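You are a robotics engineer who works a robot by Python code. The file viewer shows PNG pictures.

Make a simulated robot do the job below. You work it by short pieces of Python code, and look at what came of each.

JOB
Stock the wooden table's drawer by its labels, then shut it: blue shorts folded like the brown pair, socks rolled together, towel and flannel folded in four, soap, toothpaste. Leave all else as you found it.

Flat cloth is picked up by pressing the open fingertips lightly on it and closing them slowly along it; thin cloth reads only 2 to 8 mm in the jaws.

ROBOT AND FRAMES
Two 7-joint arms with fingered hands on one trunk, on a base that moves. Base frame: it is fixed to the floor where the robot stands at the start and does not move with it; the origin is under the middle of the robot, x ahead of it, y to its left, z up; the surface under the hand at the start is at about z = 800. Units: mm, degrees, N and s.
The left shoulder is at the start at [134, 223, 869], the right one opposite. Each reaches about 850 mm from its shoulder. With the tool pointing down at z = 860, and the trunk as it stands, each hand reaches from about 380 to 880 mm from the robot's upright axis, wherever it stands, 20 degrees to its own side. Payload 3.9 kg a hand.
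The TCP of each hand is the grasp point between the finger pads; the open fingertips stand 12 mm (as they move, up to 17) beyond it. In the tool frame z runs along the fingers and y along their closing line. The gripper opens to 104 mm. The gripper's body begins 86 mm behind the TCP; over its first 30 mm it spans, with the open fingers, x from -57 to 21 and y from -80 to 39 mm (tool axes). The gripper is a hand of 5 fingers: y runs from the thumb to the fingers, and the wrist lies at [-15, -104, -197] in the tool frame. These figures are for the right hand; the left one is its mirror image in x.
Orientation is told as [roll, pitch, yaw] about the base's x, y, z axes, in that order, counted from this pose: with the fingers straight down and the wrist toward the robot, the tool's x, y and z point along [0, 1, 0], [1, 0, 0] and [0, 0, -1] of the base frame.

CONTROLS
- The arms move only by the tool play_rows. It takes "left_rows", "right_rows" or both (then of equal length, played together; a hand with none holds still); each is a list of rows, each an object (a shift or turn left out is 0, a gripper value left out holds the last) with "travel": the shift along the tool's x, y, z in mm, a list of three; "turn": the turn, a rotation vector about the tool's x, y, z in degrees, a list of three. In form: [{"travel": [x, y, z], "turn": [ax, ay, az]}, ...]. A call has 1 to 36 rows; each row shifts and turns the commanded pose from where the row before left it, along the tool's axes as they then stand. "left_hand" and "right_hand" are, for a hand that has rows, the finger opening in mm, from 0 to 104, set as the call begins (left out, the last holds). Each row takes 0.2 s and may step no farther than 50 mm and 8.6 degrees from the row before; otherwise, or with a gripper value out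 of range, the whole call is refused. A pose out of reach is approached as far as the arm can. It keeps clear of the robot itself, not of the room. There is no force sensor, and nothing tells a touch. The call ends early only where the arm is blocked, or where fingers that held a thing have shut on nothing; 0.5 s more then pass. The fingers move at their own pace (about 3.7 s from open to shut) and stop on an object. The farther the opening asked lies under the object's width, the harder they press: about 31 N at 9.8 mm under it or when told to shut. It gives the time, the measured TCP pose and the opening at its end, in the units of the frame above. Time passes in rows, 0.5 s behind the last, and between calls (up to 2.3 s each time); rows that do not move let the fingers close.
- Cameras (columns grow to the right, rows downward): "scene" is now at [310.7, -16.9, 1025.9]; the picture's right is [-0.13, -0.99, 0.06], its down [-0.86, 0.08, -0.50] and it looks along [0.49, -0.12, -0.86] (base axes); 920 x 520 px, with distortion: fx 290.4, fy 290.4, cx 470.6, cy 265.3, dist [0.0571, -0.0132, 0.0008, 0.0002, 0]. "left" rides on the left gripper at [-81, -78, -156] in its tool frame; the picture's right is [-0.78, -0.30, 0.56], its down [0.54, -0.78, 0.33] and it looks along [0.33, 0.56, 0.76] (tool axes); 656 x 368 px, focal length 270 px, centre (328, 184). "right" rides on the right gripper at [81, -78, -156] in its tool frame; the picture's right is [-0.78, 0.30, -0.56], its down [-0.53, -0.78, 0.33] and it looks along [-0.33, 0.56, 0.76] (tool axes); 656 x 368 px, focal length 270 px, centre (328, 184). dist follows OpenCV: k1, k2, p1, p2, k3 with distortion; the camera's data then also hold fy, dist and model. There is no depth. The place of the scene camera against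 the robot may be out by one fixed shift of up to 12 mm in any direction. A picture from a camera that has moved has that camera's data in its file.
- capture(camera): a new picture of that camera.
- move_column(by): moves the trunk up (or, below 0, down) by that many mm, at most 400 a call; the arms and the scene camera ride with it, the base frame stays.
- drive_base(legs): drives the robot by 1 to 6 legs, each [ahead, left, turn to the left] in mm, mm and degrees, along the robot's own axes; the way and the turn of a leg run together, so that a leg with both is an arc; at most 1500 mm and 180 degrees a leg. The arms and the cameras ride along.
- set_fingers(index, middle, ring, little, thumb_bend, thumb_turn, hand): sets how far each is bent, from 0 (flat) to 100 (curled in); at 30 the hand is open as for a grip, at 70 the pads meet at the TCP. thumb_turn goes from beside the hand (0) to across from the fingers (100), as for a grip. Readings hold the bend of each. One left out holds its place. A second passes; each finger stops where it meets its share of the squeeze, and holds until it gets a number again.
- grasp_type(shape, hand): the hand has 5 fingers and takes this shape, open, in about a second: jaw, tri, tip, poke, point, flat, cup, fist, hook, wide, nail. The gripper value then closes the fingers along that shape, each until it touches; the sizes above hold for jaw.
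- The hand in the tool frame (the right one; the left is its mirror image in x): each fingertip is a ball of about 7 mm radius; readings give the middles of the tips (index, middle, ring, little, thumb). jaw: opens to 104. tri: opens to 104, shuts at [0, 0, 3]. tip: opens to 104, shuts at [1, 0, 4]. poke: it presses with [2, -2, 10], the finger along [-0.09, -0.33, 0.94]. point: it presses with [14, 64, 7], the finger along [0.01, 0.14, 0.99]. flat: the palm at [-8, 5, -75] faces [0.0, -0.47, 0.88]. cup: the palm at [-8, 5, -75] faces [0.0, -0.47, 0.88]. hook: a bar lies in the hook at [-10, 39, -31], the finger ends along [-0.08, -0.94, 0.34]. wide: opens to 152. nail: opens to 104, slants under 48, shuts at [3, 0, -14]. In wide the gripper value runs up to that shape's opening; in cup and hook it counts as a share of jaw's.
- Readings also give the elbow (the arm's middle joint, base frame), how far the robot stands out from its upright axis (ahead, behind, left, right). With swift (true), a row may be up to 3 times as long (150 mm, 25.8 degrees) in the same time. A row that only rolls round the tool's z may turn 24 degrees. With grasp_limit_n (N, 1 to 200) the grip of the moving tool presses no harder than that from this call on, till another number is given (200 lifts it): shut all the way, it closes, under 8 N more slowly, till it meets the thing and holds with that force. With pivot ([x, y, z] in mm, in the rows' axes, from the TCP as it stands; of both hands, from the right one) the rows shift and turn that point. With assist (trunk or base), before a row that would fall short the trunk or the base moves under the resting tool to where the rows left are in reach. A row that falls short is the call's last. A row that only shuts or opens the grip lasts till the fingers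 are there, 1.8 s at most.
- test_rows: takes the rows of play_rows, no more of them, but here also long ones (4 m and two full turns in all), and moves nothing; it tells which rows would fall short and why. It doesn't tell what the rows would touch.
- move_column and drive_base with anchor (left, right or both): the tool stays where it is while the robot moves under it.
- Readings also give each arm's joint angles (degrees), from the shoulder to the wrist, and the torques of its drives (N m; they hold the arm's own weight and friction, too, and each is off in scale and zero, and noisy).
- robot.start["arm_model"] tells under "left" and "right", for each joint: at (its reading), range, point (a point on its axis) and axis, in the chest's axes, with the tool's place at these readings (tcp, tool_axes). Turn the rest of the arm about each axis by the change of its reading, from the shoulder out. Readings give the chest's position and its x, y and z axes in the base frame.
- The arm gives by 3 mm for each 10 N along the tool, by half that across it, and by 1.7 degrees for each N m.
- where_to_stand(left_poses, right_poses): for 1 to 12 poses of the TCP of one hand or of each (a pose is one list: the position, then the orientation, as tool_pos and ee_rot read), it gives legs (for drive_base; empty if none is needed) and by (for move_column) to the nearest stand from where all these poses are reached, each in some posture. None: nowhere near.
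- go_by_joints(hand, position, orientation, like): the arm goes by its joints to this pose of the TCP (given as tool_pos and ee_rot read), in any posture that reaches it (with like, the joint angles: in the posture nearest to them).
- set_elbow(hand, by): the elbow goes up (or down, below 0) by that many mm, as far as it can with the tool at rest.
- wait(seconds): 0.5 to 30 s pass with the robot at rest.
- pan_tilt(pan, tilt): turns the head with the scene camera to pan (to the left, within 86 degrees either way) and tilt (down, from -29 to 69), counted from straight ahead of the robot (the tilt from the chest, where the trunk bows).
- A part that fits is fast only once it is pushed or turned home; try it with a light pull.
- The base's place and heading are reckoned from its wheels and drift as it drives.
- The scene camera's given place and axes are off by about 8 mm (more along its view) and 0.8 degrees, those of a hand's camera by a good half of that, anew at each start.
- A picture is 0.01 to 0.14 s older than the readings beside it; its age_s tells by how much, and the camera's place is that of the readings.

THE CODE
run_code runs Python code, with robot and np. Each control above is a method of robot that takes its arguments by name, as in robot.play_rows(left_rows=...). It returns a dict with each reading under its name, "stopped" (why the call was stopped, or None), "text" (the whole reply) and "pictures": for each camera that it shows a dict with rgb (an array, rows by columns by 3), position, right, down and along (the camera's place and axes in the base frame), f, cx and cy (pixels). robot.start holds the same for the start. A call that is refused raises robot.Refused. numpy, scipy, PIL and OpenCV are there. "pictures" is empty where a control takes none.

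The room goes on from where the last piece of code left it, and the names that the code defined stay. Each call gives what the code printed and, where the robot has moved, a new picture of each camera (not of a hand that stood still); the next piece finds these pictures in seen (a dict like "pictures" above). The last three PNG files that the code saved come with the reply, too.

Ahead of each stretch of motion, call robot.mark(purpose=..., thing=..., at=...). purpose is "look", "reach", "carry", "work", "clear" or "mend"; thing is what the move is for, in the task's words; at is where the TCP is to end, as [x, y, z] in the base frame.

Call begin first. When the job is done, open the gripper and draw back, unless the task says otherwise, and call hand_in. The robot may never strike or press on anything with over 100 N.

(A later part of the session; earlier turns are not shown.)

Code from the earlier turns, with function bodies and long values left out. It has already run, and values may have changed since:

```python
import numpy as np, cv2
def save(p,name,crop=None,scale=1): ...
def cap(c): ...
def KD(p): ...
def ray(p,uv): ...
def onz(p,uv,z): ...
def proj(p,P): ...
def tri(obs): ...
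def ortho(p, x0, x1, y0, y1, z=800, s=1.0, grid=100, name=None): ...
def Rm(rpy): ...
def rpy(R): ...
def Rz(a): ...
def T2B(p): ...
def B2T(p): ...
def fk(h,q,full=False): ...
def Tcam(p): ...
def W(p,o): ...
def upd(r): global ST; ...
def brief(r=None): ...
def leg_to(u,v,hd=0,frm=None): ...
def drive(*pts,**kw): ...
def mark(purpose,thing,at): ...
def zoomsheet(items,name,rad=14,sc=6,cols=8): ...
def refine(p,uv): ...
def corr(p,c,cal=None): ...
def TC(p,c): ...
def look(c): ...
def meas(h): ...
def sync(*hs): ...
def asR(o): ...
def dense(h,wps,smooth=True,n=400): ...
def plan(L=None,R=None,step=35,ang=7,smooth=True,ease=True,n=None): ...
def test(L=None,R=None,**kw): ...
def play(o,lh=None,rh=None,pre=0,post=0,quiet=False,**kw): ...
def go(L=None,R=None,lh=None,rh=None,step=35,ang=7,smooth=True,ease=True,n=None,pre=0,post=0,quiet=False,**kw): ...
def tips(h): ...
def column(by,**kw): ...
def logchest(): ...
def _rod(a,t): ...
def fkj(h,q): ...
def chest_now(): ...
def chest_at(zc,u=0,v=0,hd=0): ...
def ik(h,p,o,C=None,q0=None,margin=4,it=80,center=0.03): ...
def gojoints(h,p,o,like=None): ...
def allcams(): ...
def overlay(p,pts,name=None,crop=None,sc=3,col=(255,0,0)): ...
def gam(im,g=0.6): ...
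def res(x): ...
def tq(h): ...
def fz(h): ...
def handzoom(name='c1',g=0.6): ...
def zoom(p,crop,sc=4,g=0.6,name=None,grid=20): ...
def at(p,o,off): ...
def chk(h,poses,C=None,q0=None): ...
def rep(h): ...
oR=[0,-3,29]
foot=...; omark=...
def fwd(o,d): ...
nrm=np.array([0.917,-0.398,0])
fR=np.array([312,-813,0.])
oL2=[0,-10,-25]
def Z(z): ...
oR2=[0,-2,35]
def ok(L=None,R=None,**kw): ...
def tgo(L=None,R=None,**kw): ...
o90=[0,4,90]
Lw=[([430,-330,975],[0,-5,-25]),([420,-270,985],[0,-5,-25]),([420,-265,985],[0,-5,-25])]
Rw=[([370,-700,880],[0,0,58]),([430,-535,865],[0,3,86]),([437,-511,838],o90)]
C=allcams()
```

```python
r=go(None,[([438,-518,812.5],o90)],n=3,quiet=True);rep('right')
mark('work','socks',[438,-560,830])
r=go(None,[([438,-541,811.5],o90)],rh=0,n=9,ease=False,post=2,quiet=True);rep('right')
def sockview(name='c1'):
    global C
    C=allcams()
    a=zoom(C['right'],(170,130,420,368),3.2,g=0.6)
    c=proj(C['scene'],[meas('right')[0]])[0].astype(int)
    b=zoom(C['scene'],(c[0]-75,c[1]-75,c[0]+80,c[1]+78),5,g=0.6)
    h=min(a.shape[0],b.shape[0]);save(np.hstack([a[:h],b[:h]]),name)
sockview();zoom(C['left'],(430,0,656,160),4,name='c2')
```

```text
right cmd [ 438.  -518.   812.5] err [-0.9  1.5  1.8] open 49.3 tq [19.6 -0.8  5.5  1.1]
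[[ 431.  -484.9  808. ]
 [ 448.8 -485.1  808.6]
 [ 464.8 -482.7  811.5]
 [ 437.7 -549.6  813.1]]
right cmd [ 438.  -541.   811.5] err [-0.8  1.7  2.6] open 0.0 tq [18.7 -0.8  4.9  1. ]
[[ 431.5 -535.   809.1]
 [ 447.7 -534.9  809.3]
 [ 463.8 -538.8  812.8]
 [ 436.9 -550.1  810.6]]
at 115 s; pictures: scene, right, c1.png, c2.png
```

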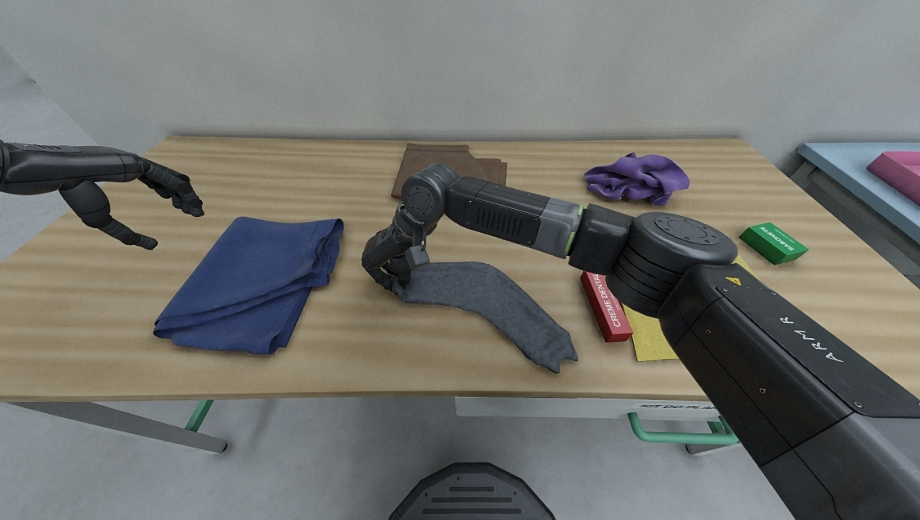

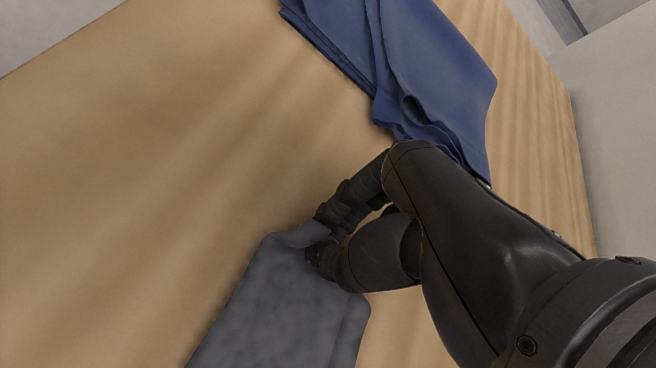

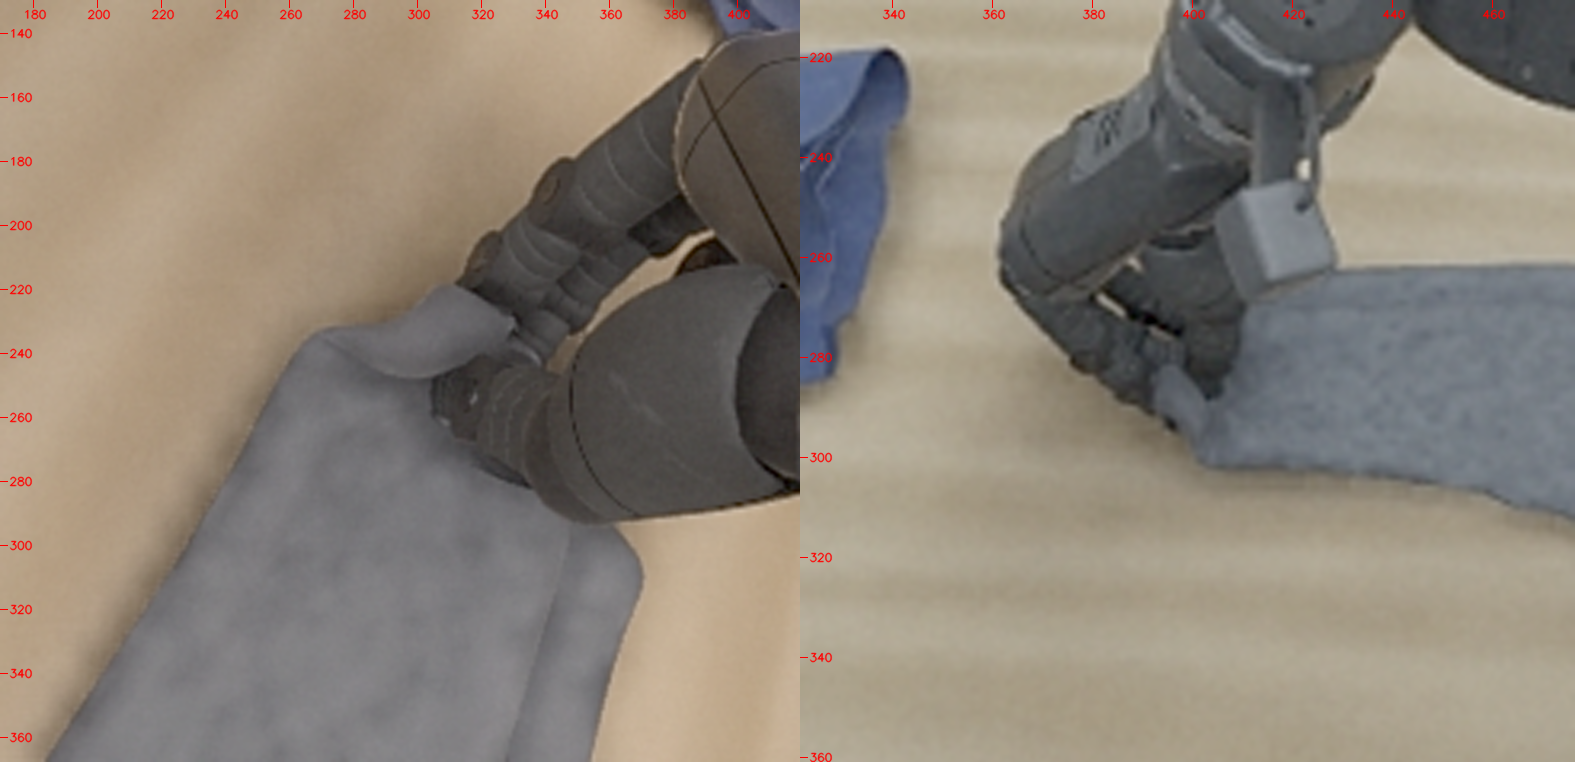

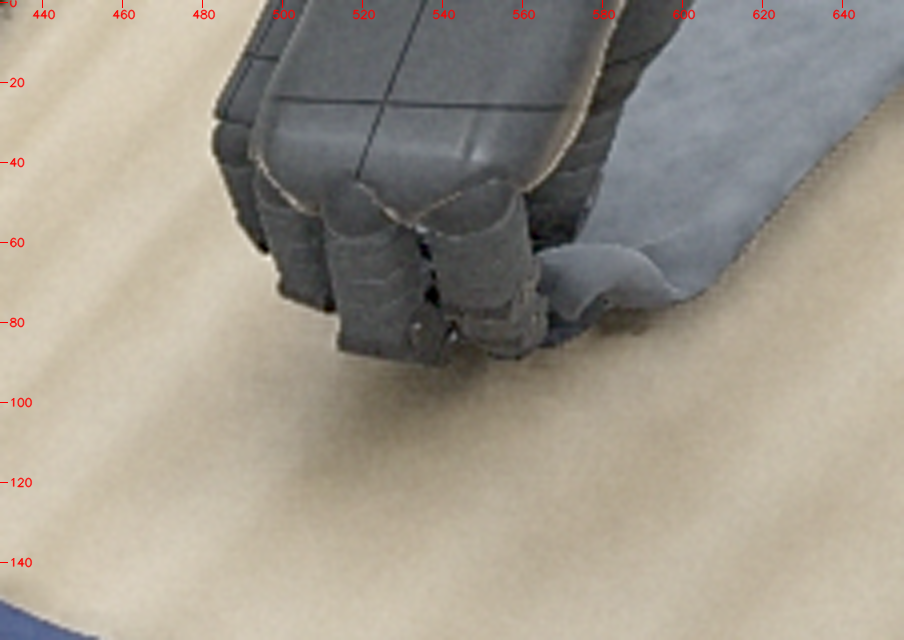

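```python
Rw=[([438,-550,830],[0,-10,90]),([438,-572,834],[0,-30,90]),([438,-586,827],[0,-42,90])]
r=tgo(None,Rw,step=14,quiet=True);rep('right')
sockview();zoom(C['left'],(430,0,656,160),4,name='c2')
```

```text
right cmd [ 438. -586.  827.] err [-0.5  1.4 -0.3] open 0.0 tq [20.1  0.1  6.1  3.9]
[[ 431.9 -576.1  828.4]
 [ 446.9 -575.9  826. ]
 [ 464.  -585.1  825.6]
 [ 436.3 -588.2  819.6]]
at 118 s; pictures: scene, right, c1.png, c2.png
```

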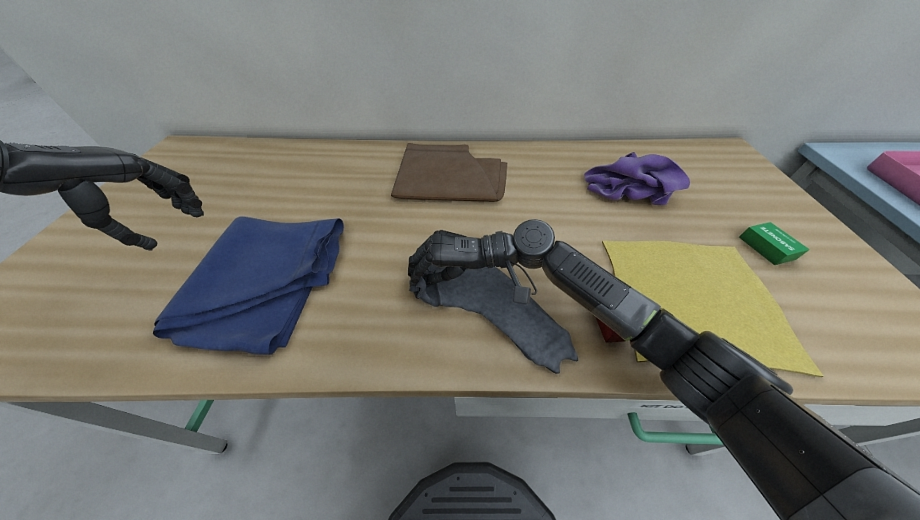

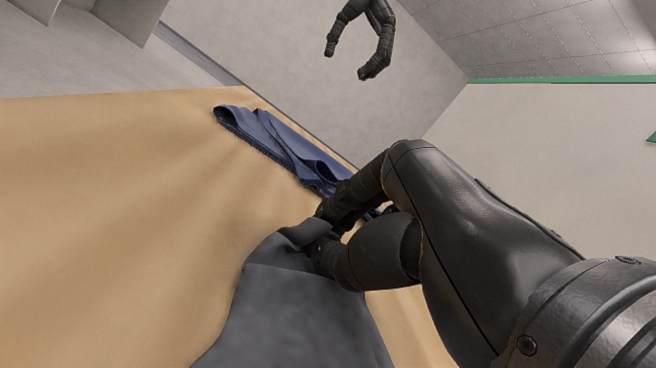

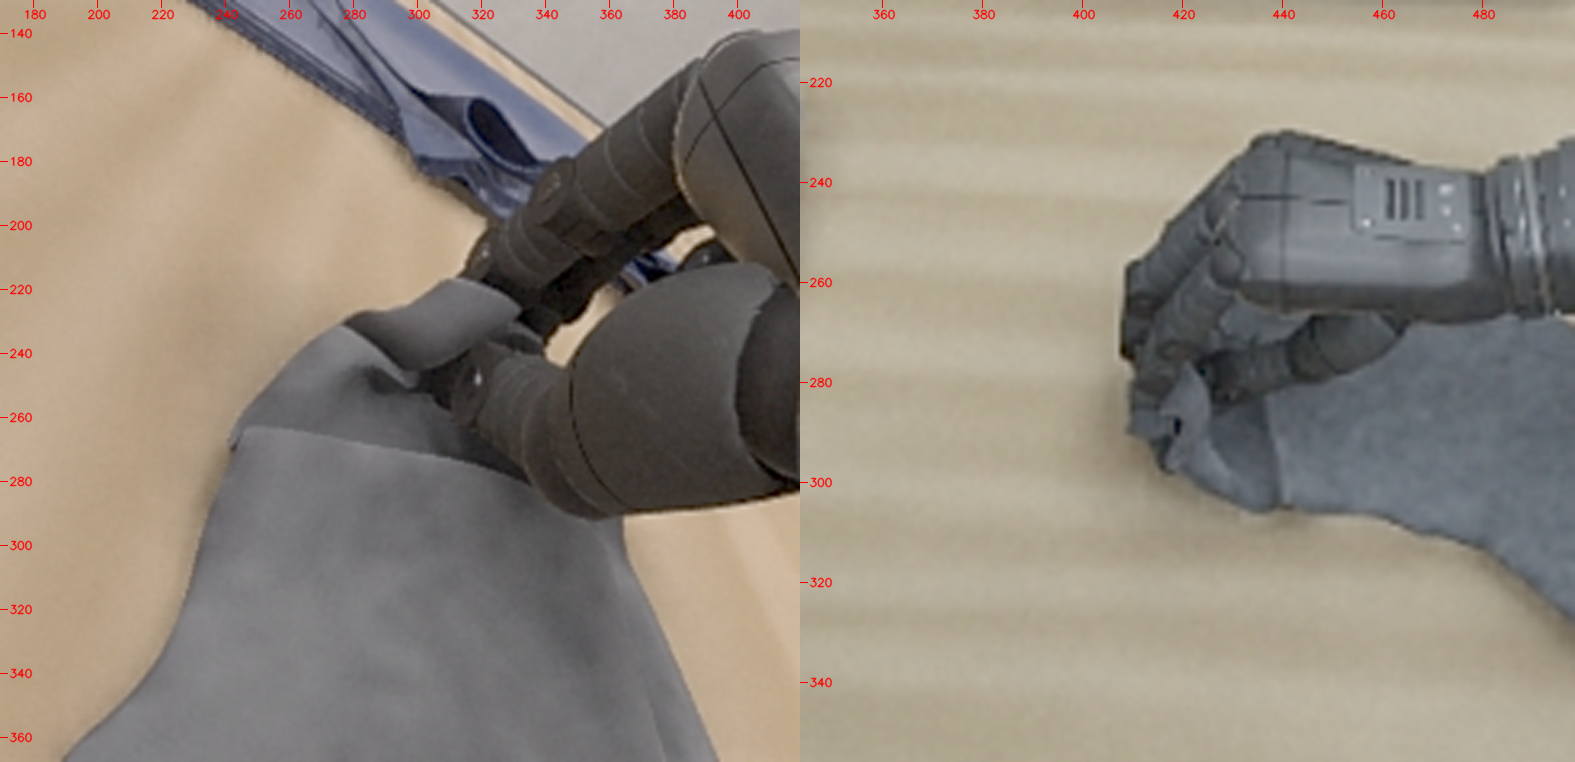

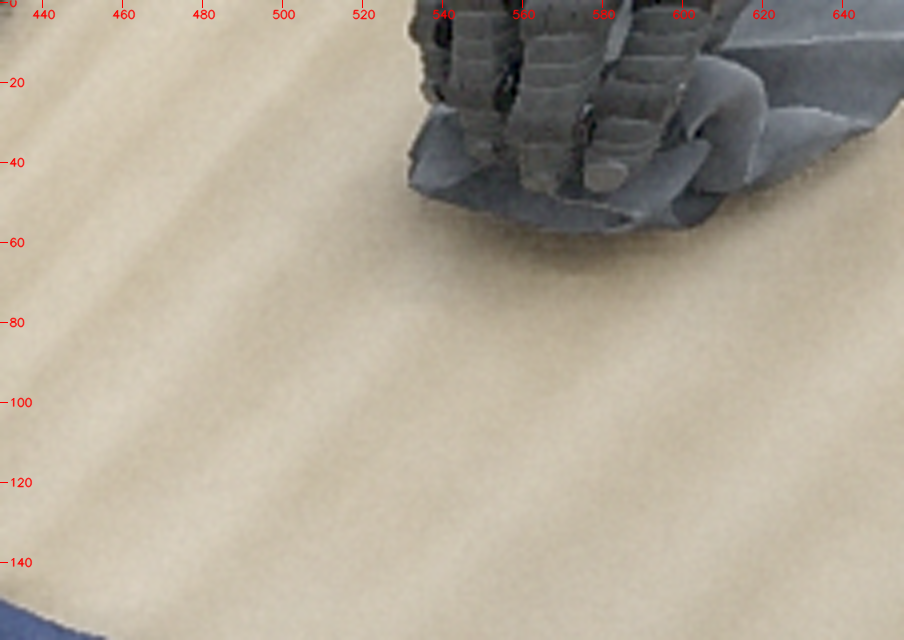

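```python
oP=[0,-42,90]
Rw=[([438,-570,865],oP),([438,-610,895],oP),([438,-660,880],oP),([438,-680,850],oP),([438,-672,832],oP)]
r=tgo(None,Rw,step=18,quiet=True);rep('right')
sockview()
```

```text
right cmd [ 438. -672.  832.] err [-0.4  1.2 -0.2] open 0.0 tq [18.6  2.1  5.7  3.6]
[[ 432.  -662.3  833.5]
 [ 447.  -662.1  831. ]
 [ 464.1 -671.3  830.7]
 [ 436.4 -674.4  824.7]]
at 121 s; pictures: scene, right, c1.png
```

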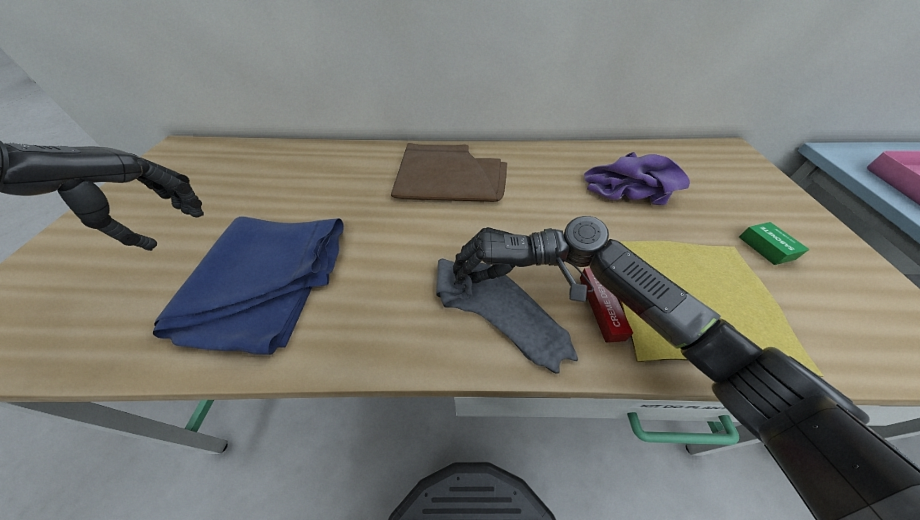

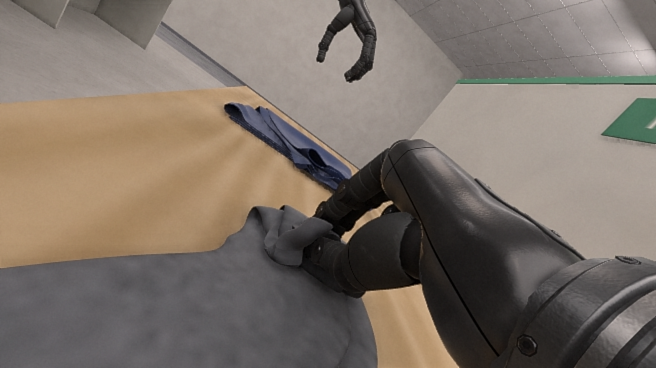

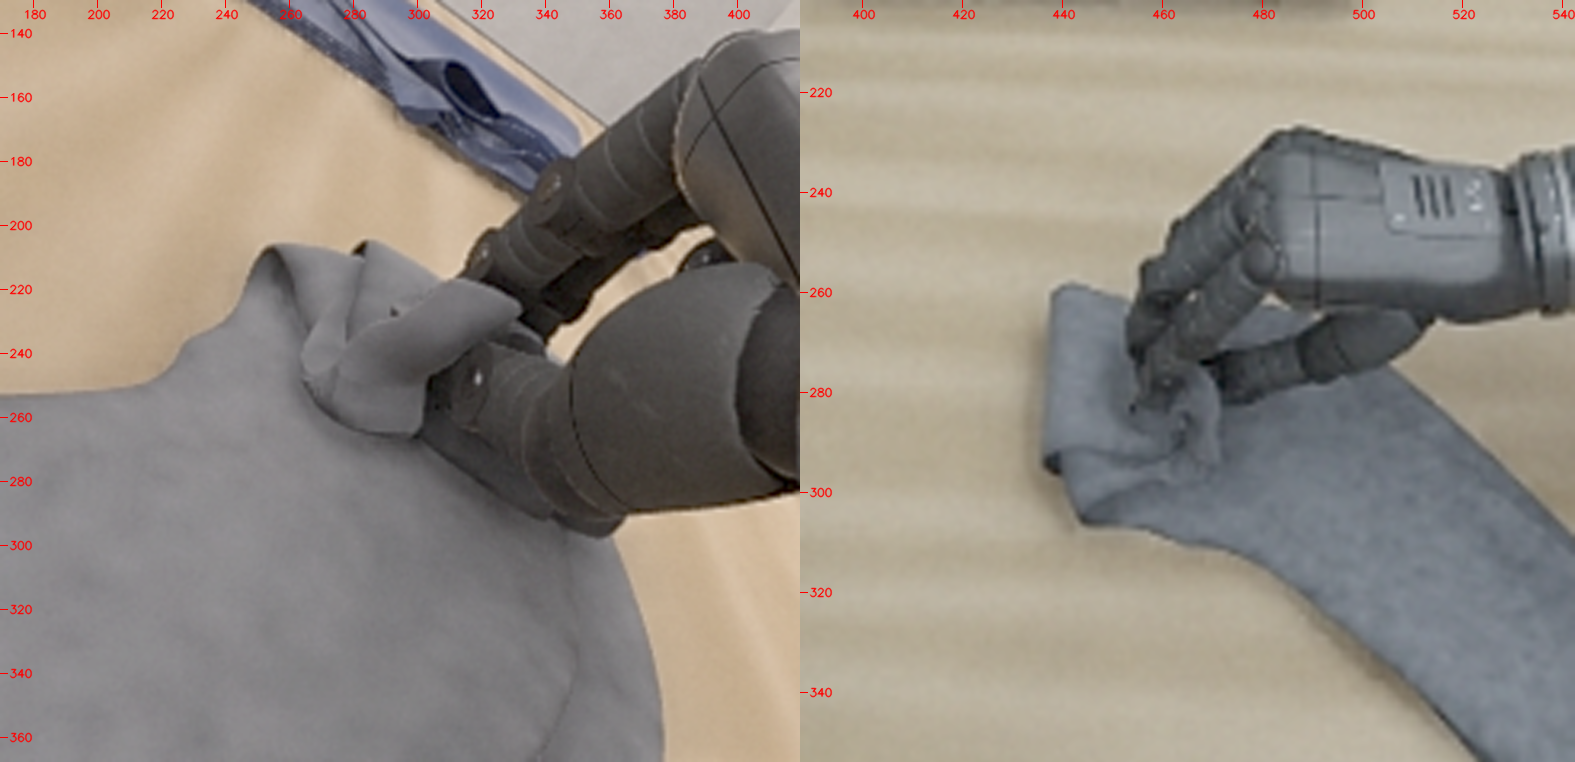

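```python
r=tgo(None,[([438,-640,829],oP)],step=12,quiet=True)
# fingertips stay at v=-630 while the thumb opens forward
Rw=[at([438,-631,826],[0,-28,90],[0,12,4]),at([438,-632,822],[0,-14,90],[0,20,4]),at([438,-633,820],[0,-5,90],[0,30,4])]
r=tgo(None,Rw,rh=48,n=9,ease=False,quiet=True);rep('right')
r=tgo(None,[at([438,-625,860],[0,0,90],[0,30,4])],step=15,quiet=True)
sockview()
```

```text
right cmd [ 438.  -663.2  821.4] err [-0.6  0.5 -0.2] open 50.2 tq [20.6 -0.3  7.9  2.2]
[[ 431.8 -631.4  819.2]
 [ 449.1 -631.7  820. ]
 [ 465.3 -630.9  823.5]
 [ 437.5 -696.7  815.3]]
at 126 s; pictures: scene, right, c1.png
```

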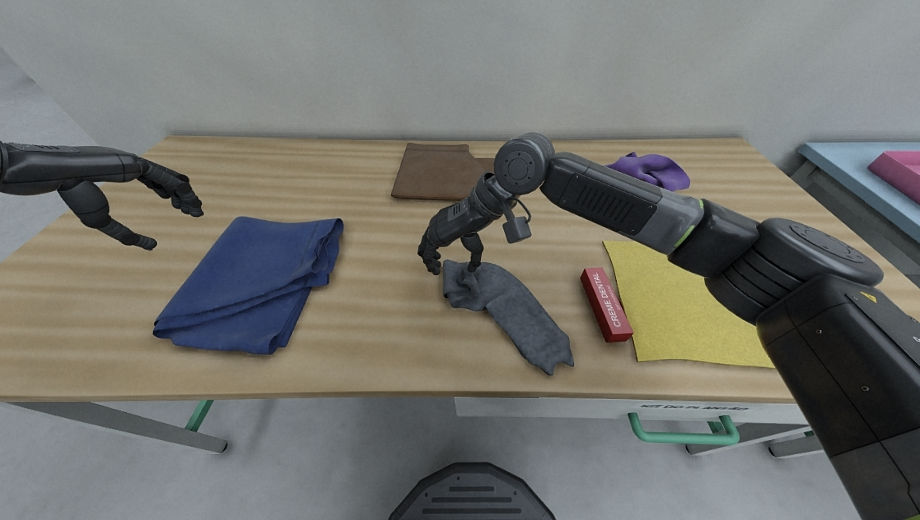

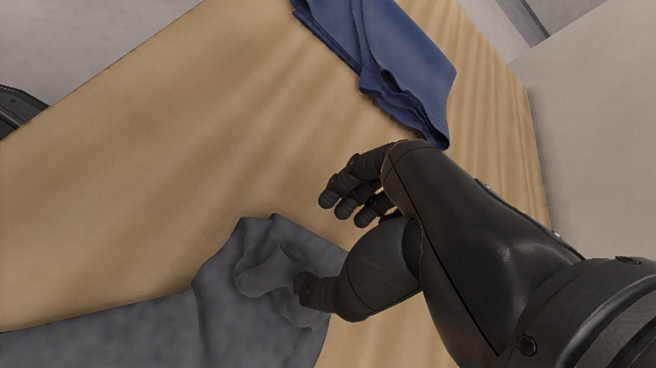

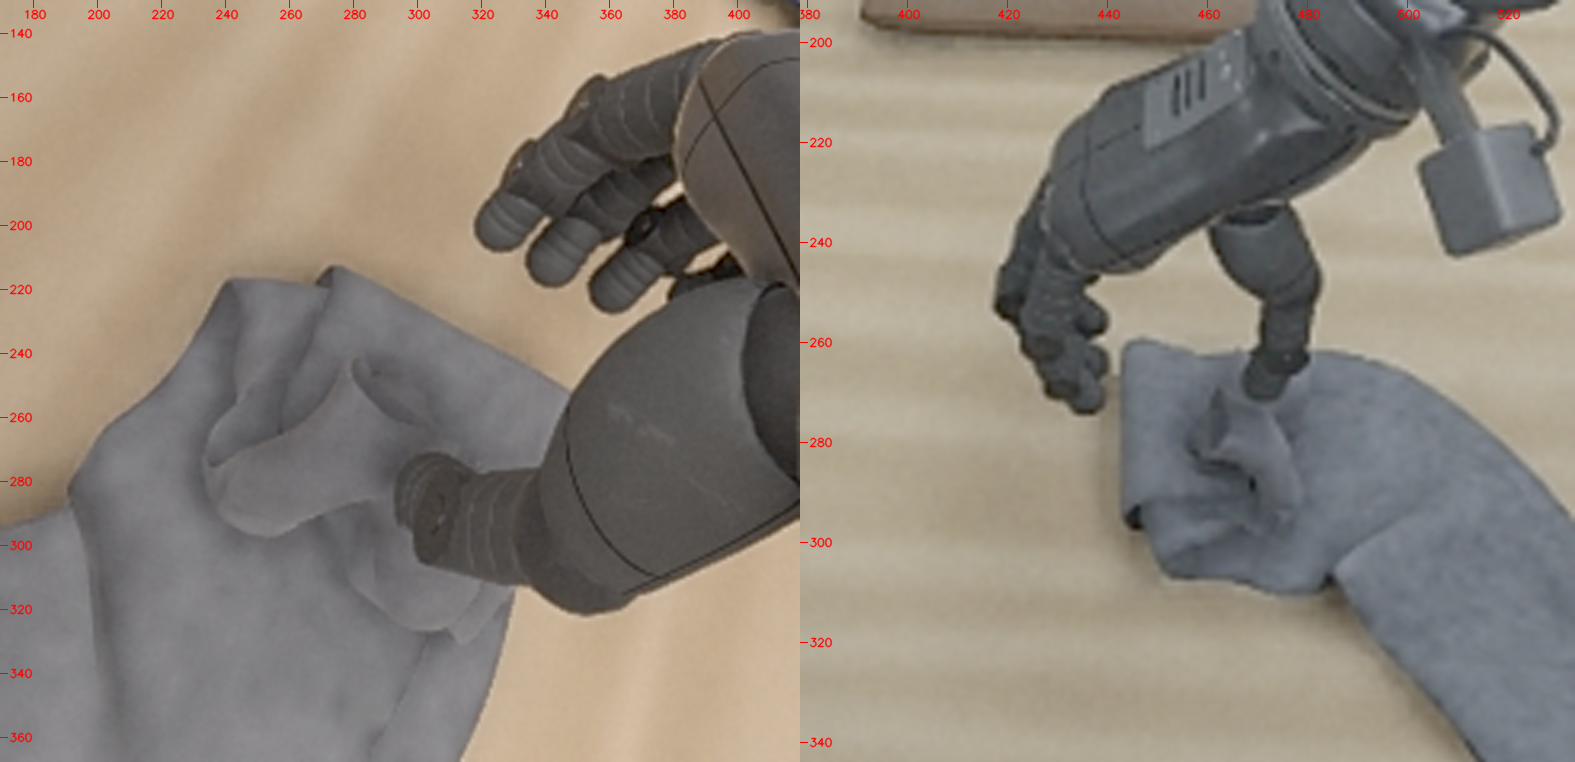

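```python
save(np.hstack([omark(C['scene'],(240,540,-880,-580),foot('right'),z=815,s=2.6),omark(C['right'],(240,540,-880,-580),foot('right'),z=815,s=2.6)]),'c1')
print(tri([(C['scene'],(445,294)),(C['right'],(273,213))]),tri([(C['scene'],(457,281)),(C['right'],(282,242))]),tri([(C['scene'],(486,305)),(C['right'],(192,283))]))
```

```text
(array([ 411.5, -634.2,  814.8]), [0.0, 0.0]) (array([ 423.3, -659.4,  837.4]), [2.3, 2.3]) (array([ 379.4, -710.4,  825.3]), [0.5, 0.5])
at 126 s; pictures: c1.png
```

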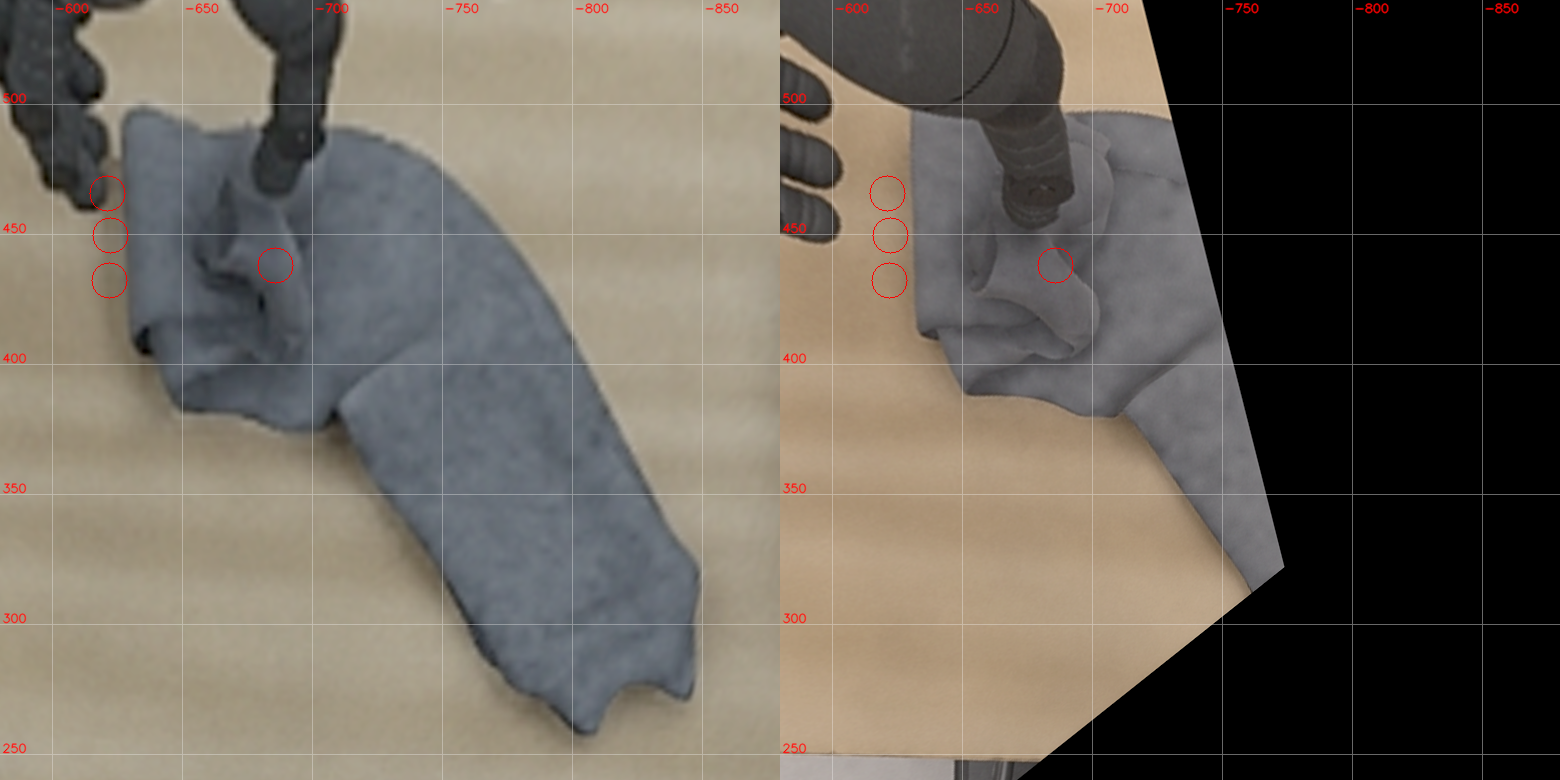

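```python
def th(p,o,op): return at(p,o,[0,-(op/2+7.5),3.5])
def fi(p,o,op): return at(p,o,[0,(op/2+7.5),4])
T0=np.array([425,-709,812.5])
mark('work','socks',[425,-720,830])
r=tgo(None,[th(T0+[0,0,36],[0,3,83],78),th(T0+[0,0,-1.5],[0,3,83],78)],rh=78,step=[8,10],quiet=True);rep('right')
r=go(None,[th(T0+[0,0,-1],[0,2,82],52)],rh=52,n=5,ease=False,quiet=True)
r=go(None,[th(T0+[0,0,1],[0,-18,78],34),th(T0+[0,0,2],[0,-38,74],16)],rh=16,n=7,ease=False,quiet=True);rep('right')
sockview()
```

```text
right cmd [ 430.7 -662.7  812.1] err [-0.7  1.9  2.1] open 76.8 tq [17.9  0.5  6.   1.6]
[[ 429.4 -614.9  807.3]
 [ 446.6 -617.9  809. ]
 [ 462.7 -618.8  812.2]
 [ 424.2 -708.3  813.1]]
right cmd [ 427.8 -699.3  826.8] err [ 0.   1.  -0.3] open 17.0 tq [17.4  3.7  6.7  3. ]
[[ 426.  -682.   832.7]
 [ 442.6 -687.6  833.5]
 [ 458.5 -693.5  835.3]
 [ 424.7 -709.8  814.6]]
at 132 s; pictures: scene, right, c1.png
```

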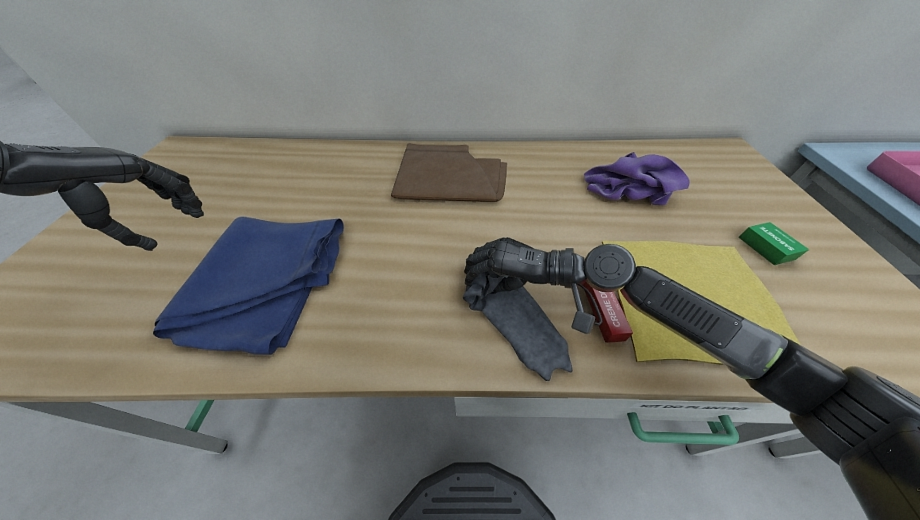

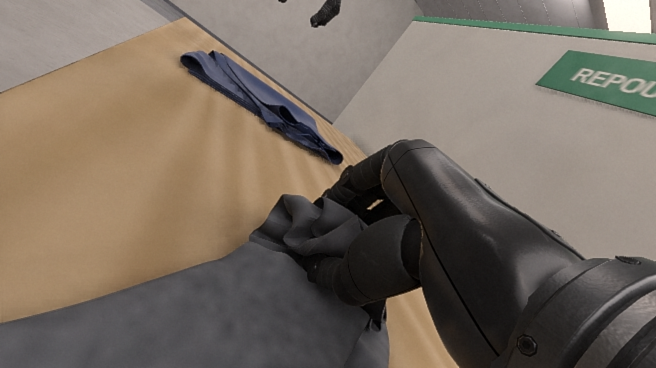

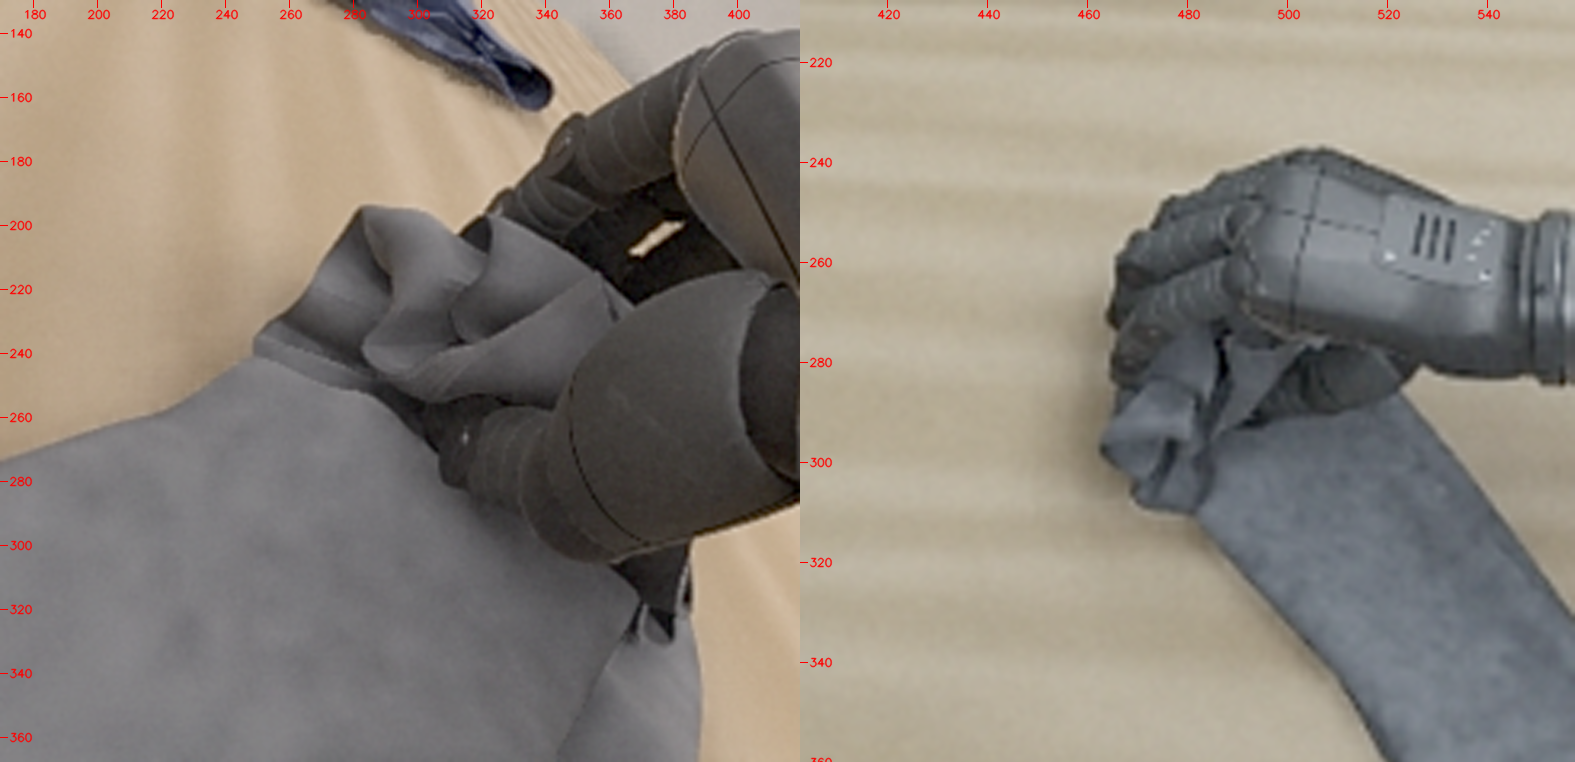

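```python
r=tgo(None,[([432,-697,830],[0,-38,72]),([440,-698,862],[0,-42,50])],rh=0,step=[1.5,10],quiet=True);rep('right')
sockview();ortho(C['scene'],200,540,-900,-580,z=808,s=2.4,grid=50,name='c2')
```

```text
right cmd [ 440. -698.  862.] err [-0.9  1.1  0.4] open 0.0 tq [14.6  3.4  5.6  4.1]
[[ 439.6 -687.   863.2]
 [ 456.  -699.7  862.8]
 [ 462.6 -713.   862.2]
 [ 436.7 -703.2  851.5]]
at 135 s; pictures: scene, right, c1.png, c2.png
```

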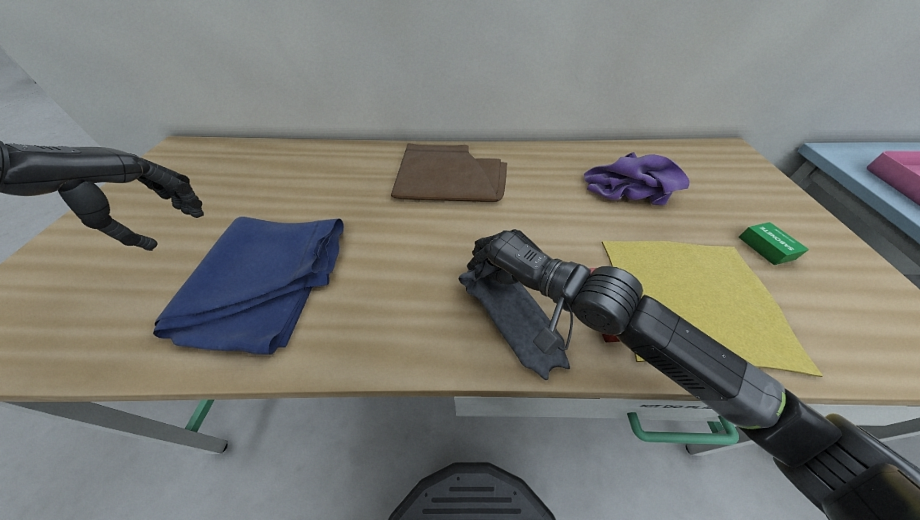

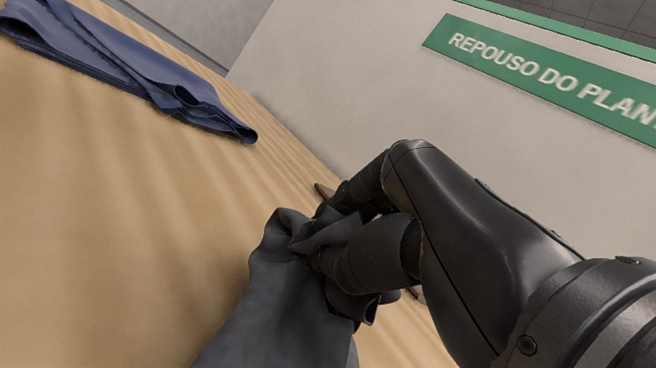

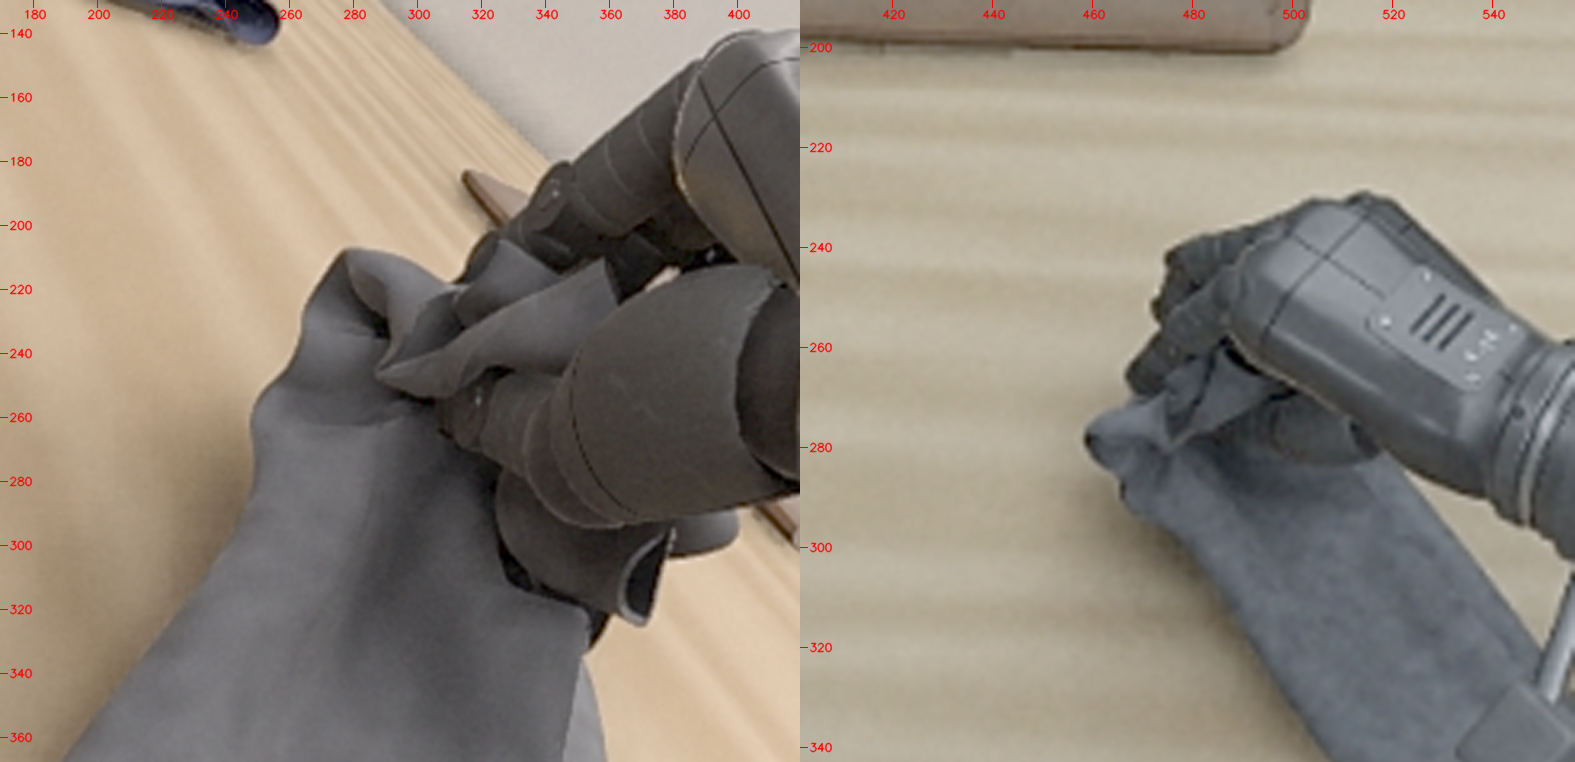

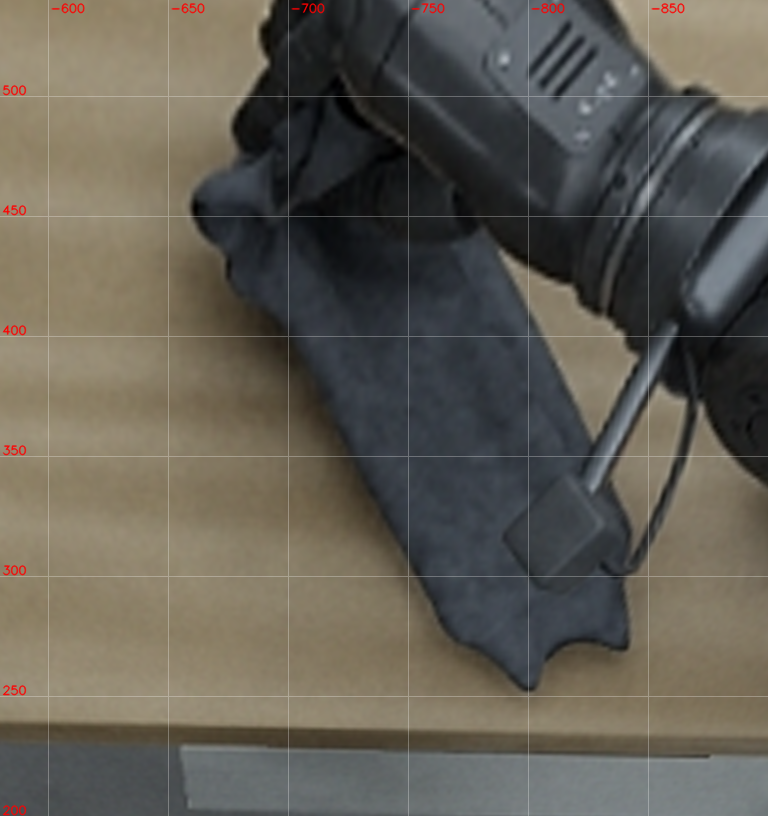

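```python
def dirv(a): return np.array([np.cos(np.radians(a)),np.sin(np.radians(a)),0])
yw=42;d=dirv(yw);oP=[0,-43,yw];B=np.array([535,-615,0.])
Rw=[(B+Z(868),oP),(B-d*18+Z(880),oP),(B-d*48+Z(868),oP),(B-d*56+Z(836),oP)]
mark('work','socks',Rw[-1][0])
r=tgo(None,Rw,step=[25,12,14,12],quiet=True)
sockview('c2')
f0=B-d*48
Rw=[fi(f0+Z(837),[0,-30,yw],12),fi(f0-d*3+Z(835),[0,-15,yw],30),fi(f0-d*6+Z(834),[0,-6,yw],56)]
r=tgo(None,Rw,rh=56,n=10,ease=False,quiet=True);rep('right')
r=tgo(None,[fi(f0+d*25+Z(872),[0,0,yw],56)],step=15,quiet=True)
sockview()
save(np.hstack([omark(C[c],(300,600,-800,-500),foot('right'),z=820,s=2.6) for c in('scene','right')]),'c3')
```

```text
right cmd [ 468.3 -675.   834.3] err [ 0.2  1.5 -0.5] open 56.0 tq [18.3 -0.4  5.8  3.8]
[[ 491.1 -644.7  833.3]
 [ 502.2 -657.8  833.2]
 [ 513.4 -670.2  837. ]
 [ 442.2 -696.9  826.4]]
at 144 s; pictures: scene, right, c2.png, c1.png, c3.png
```

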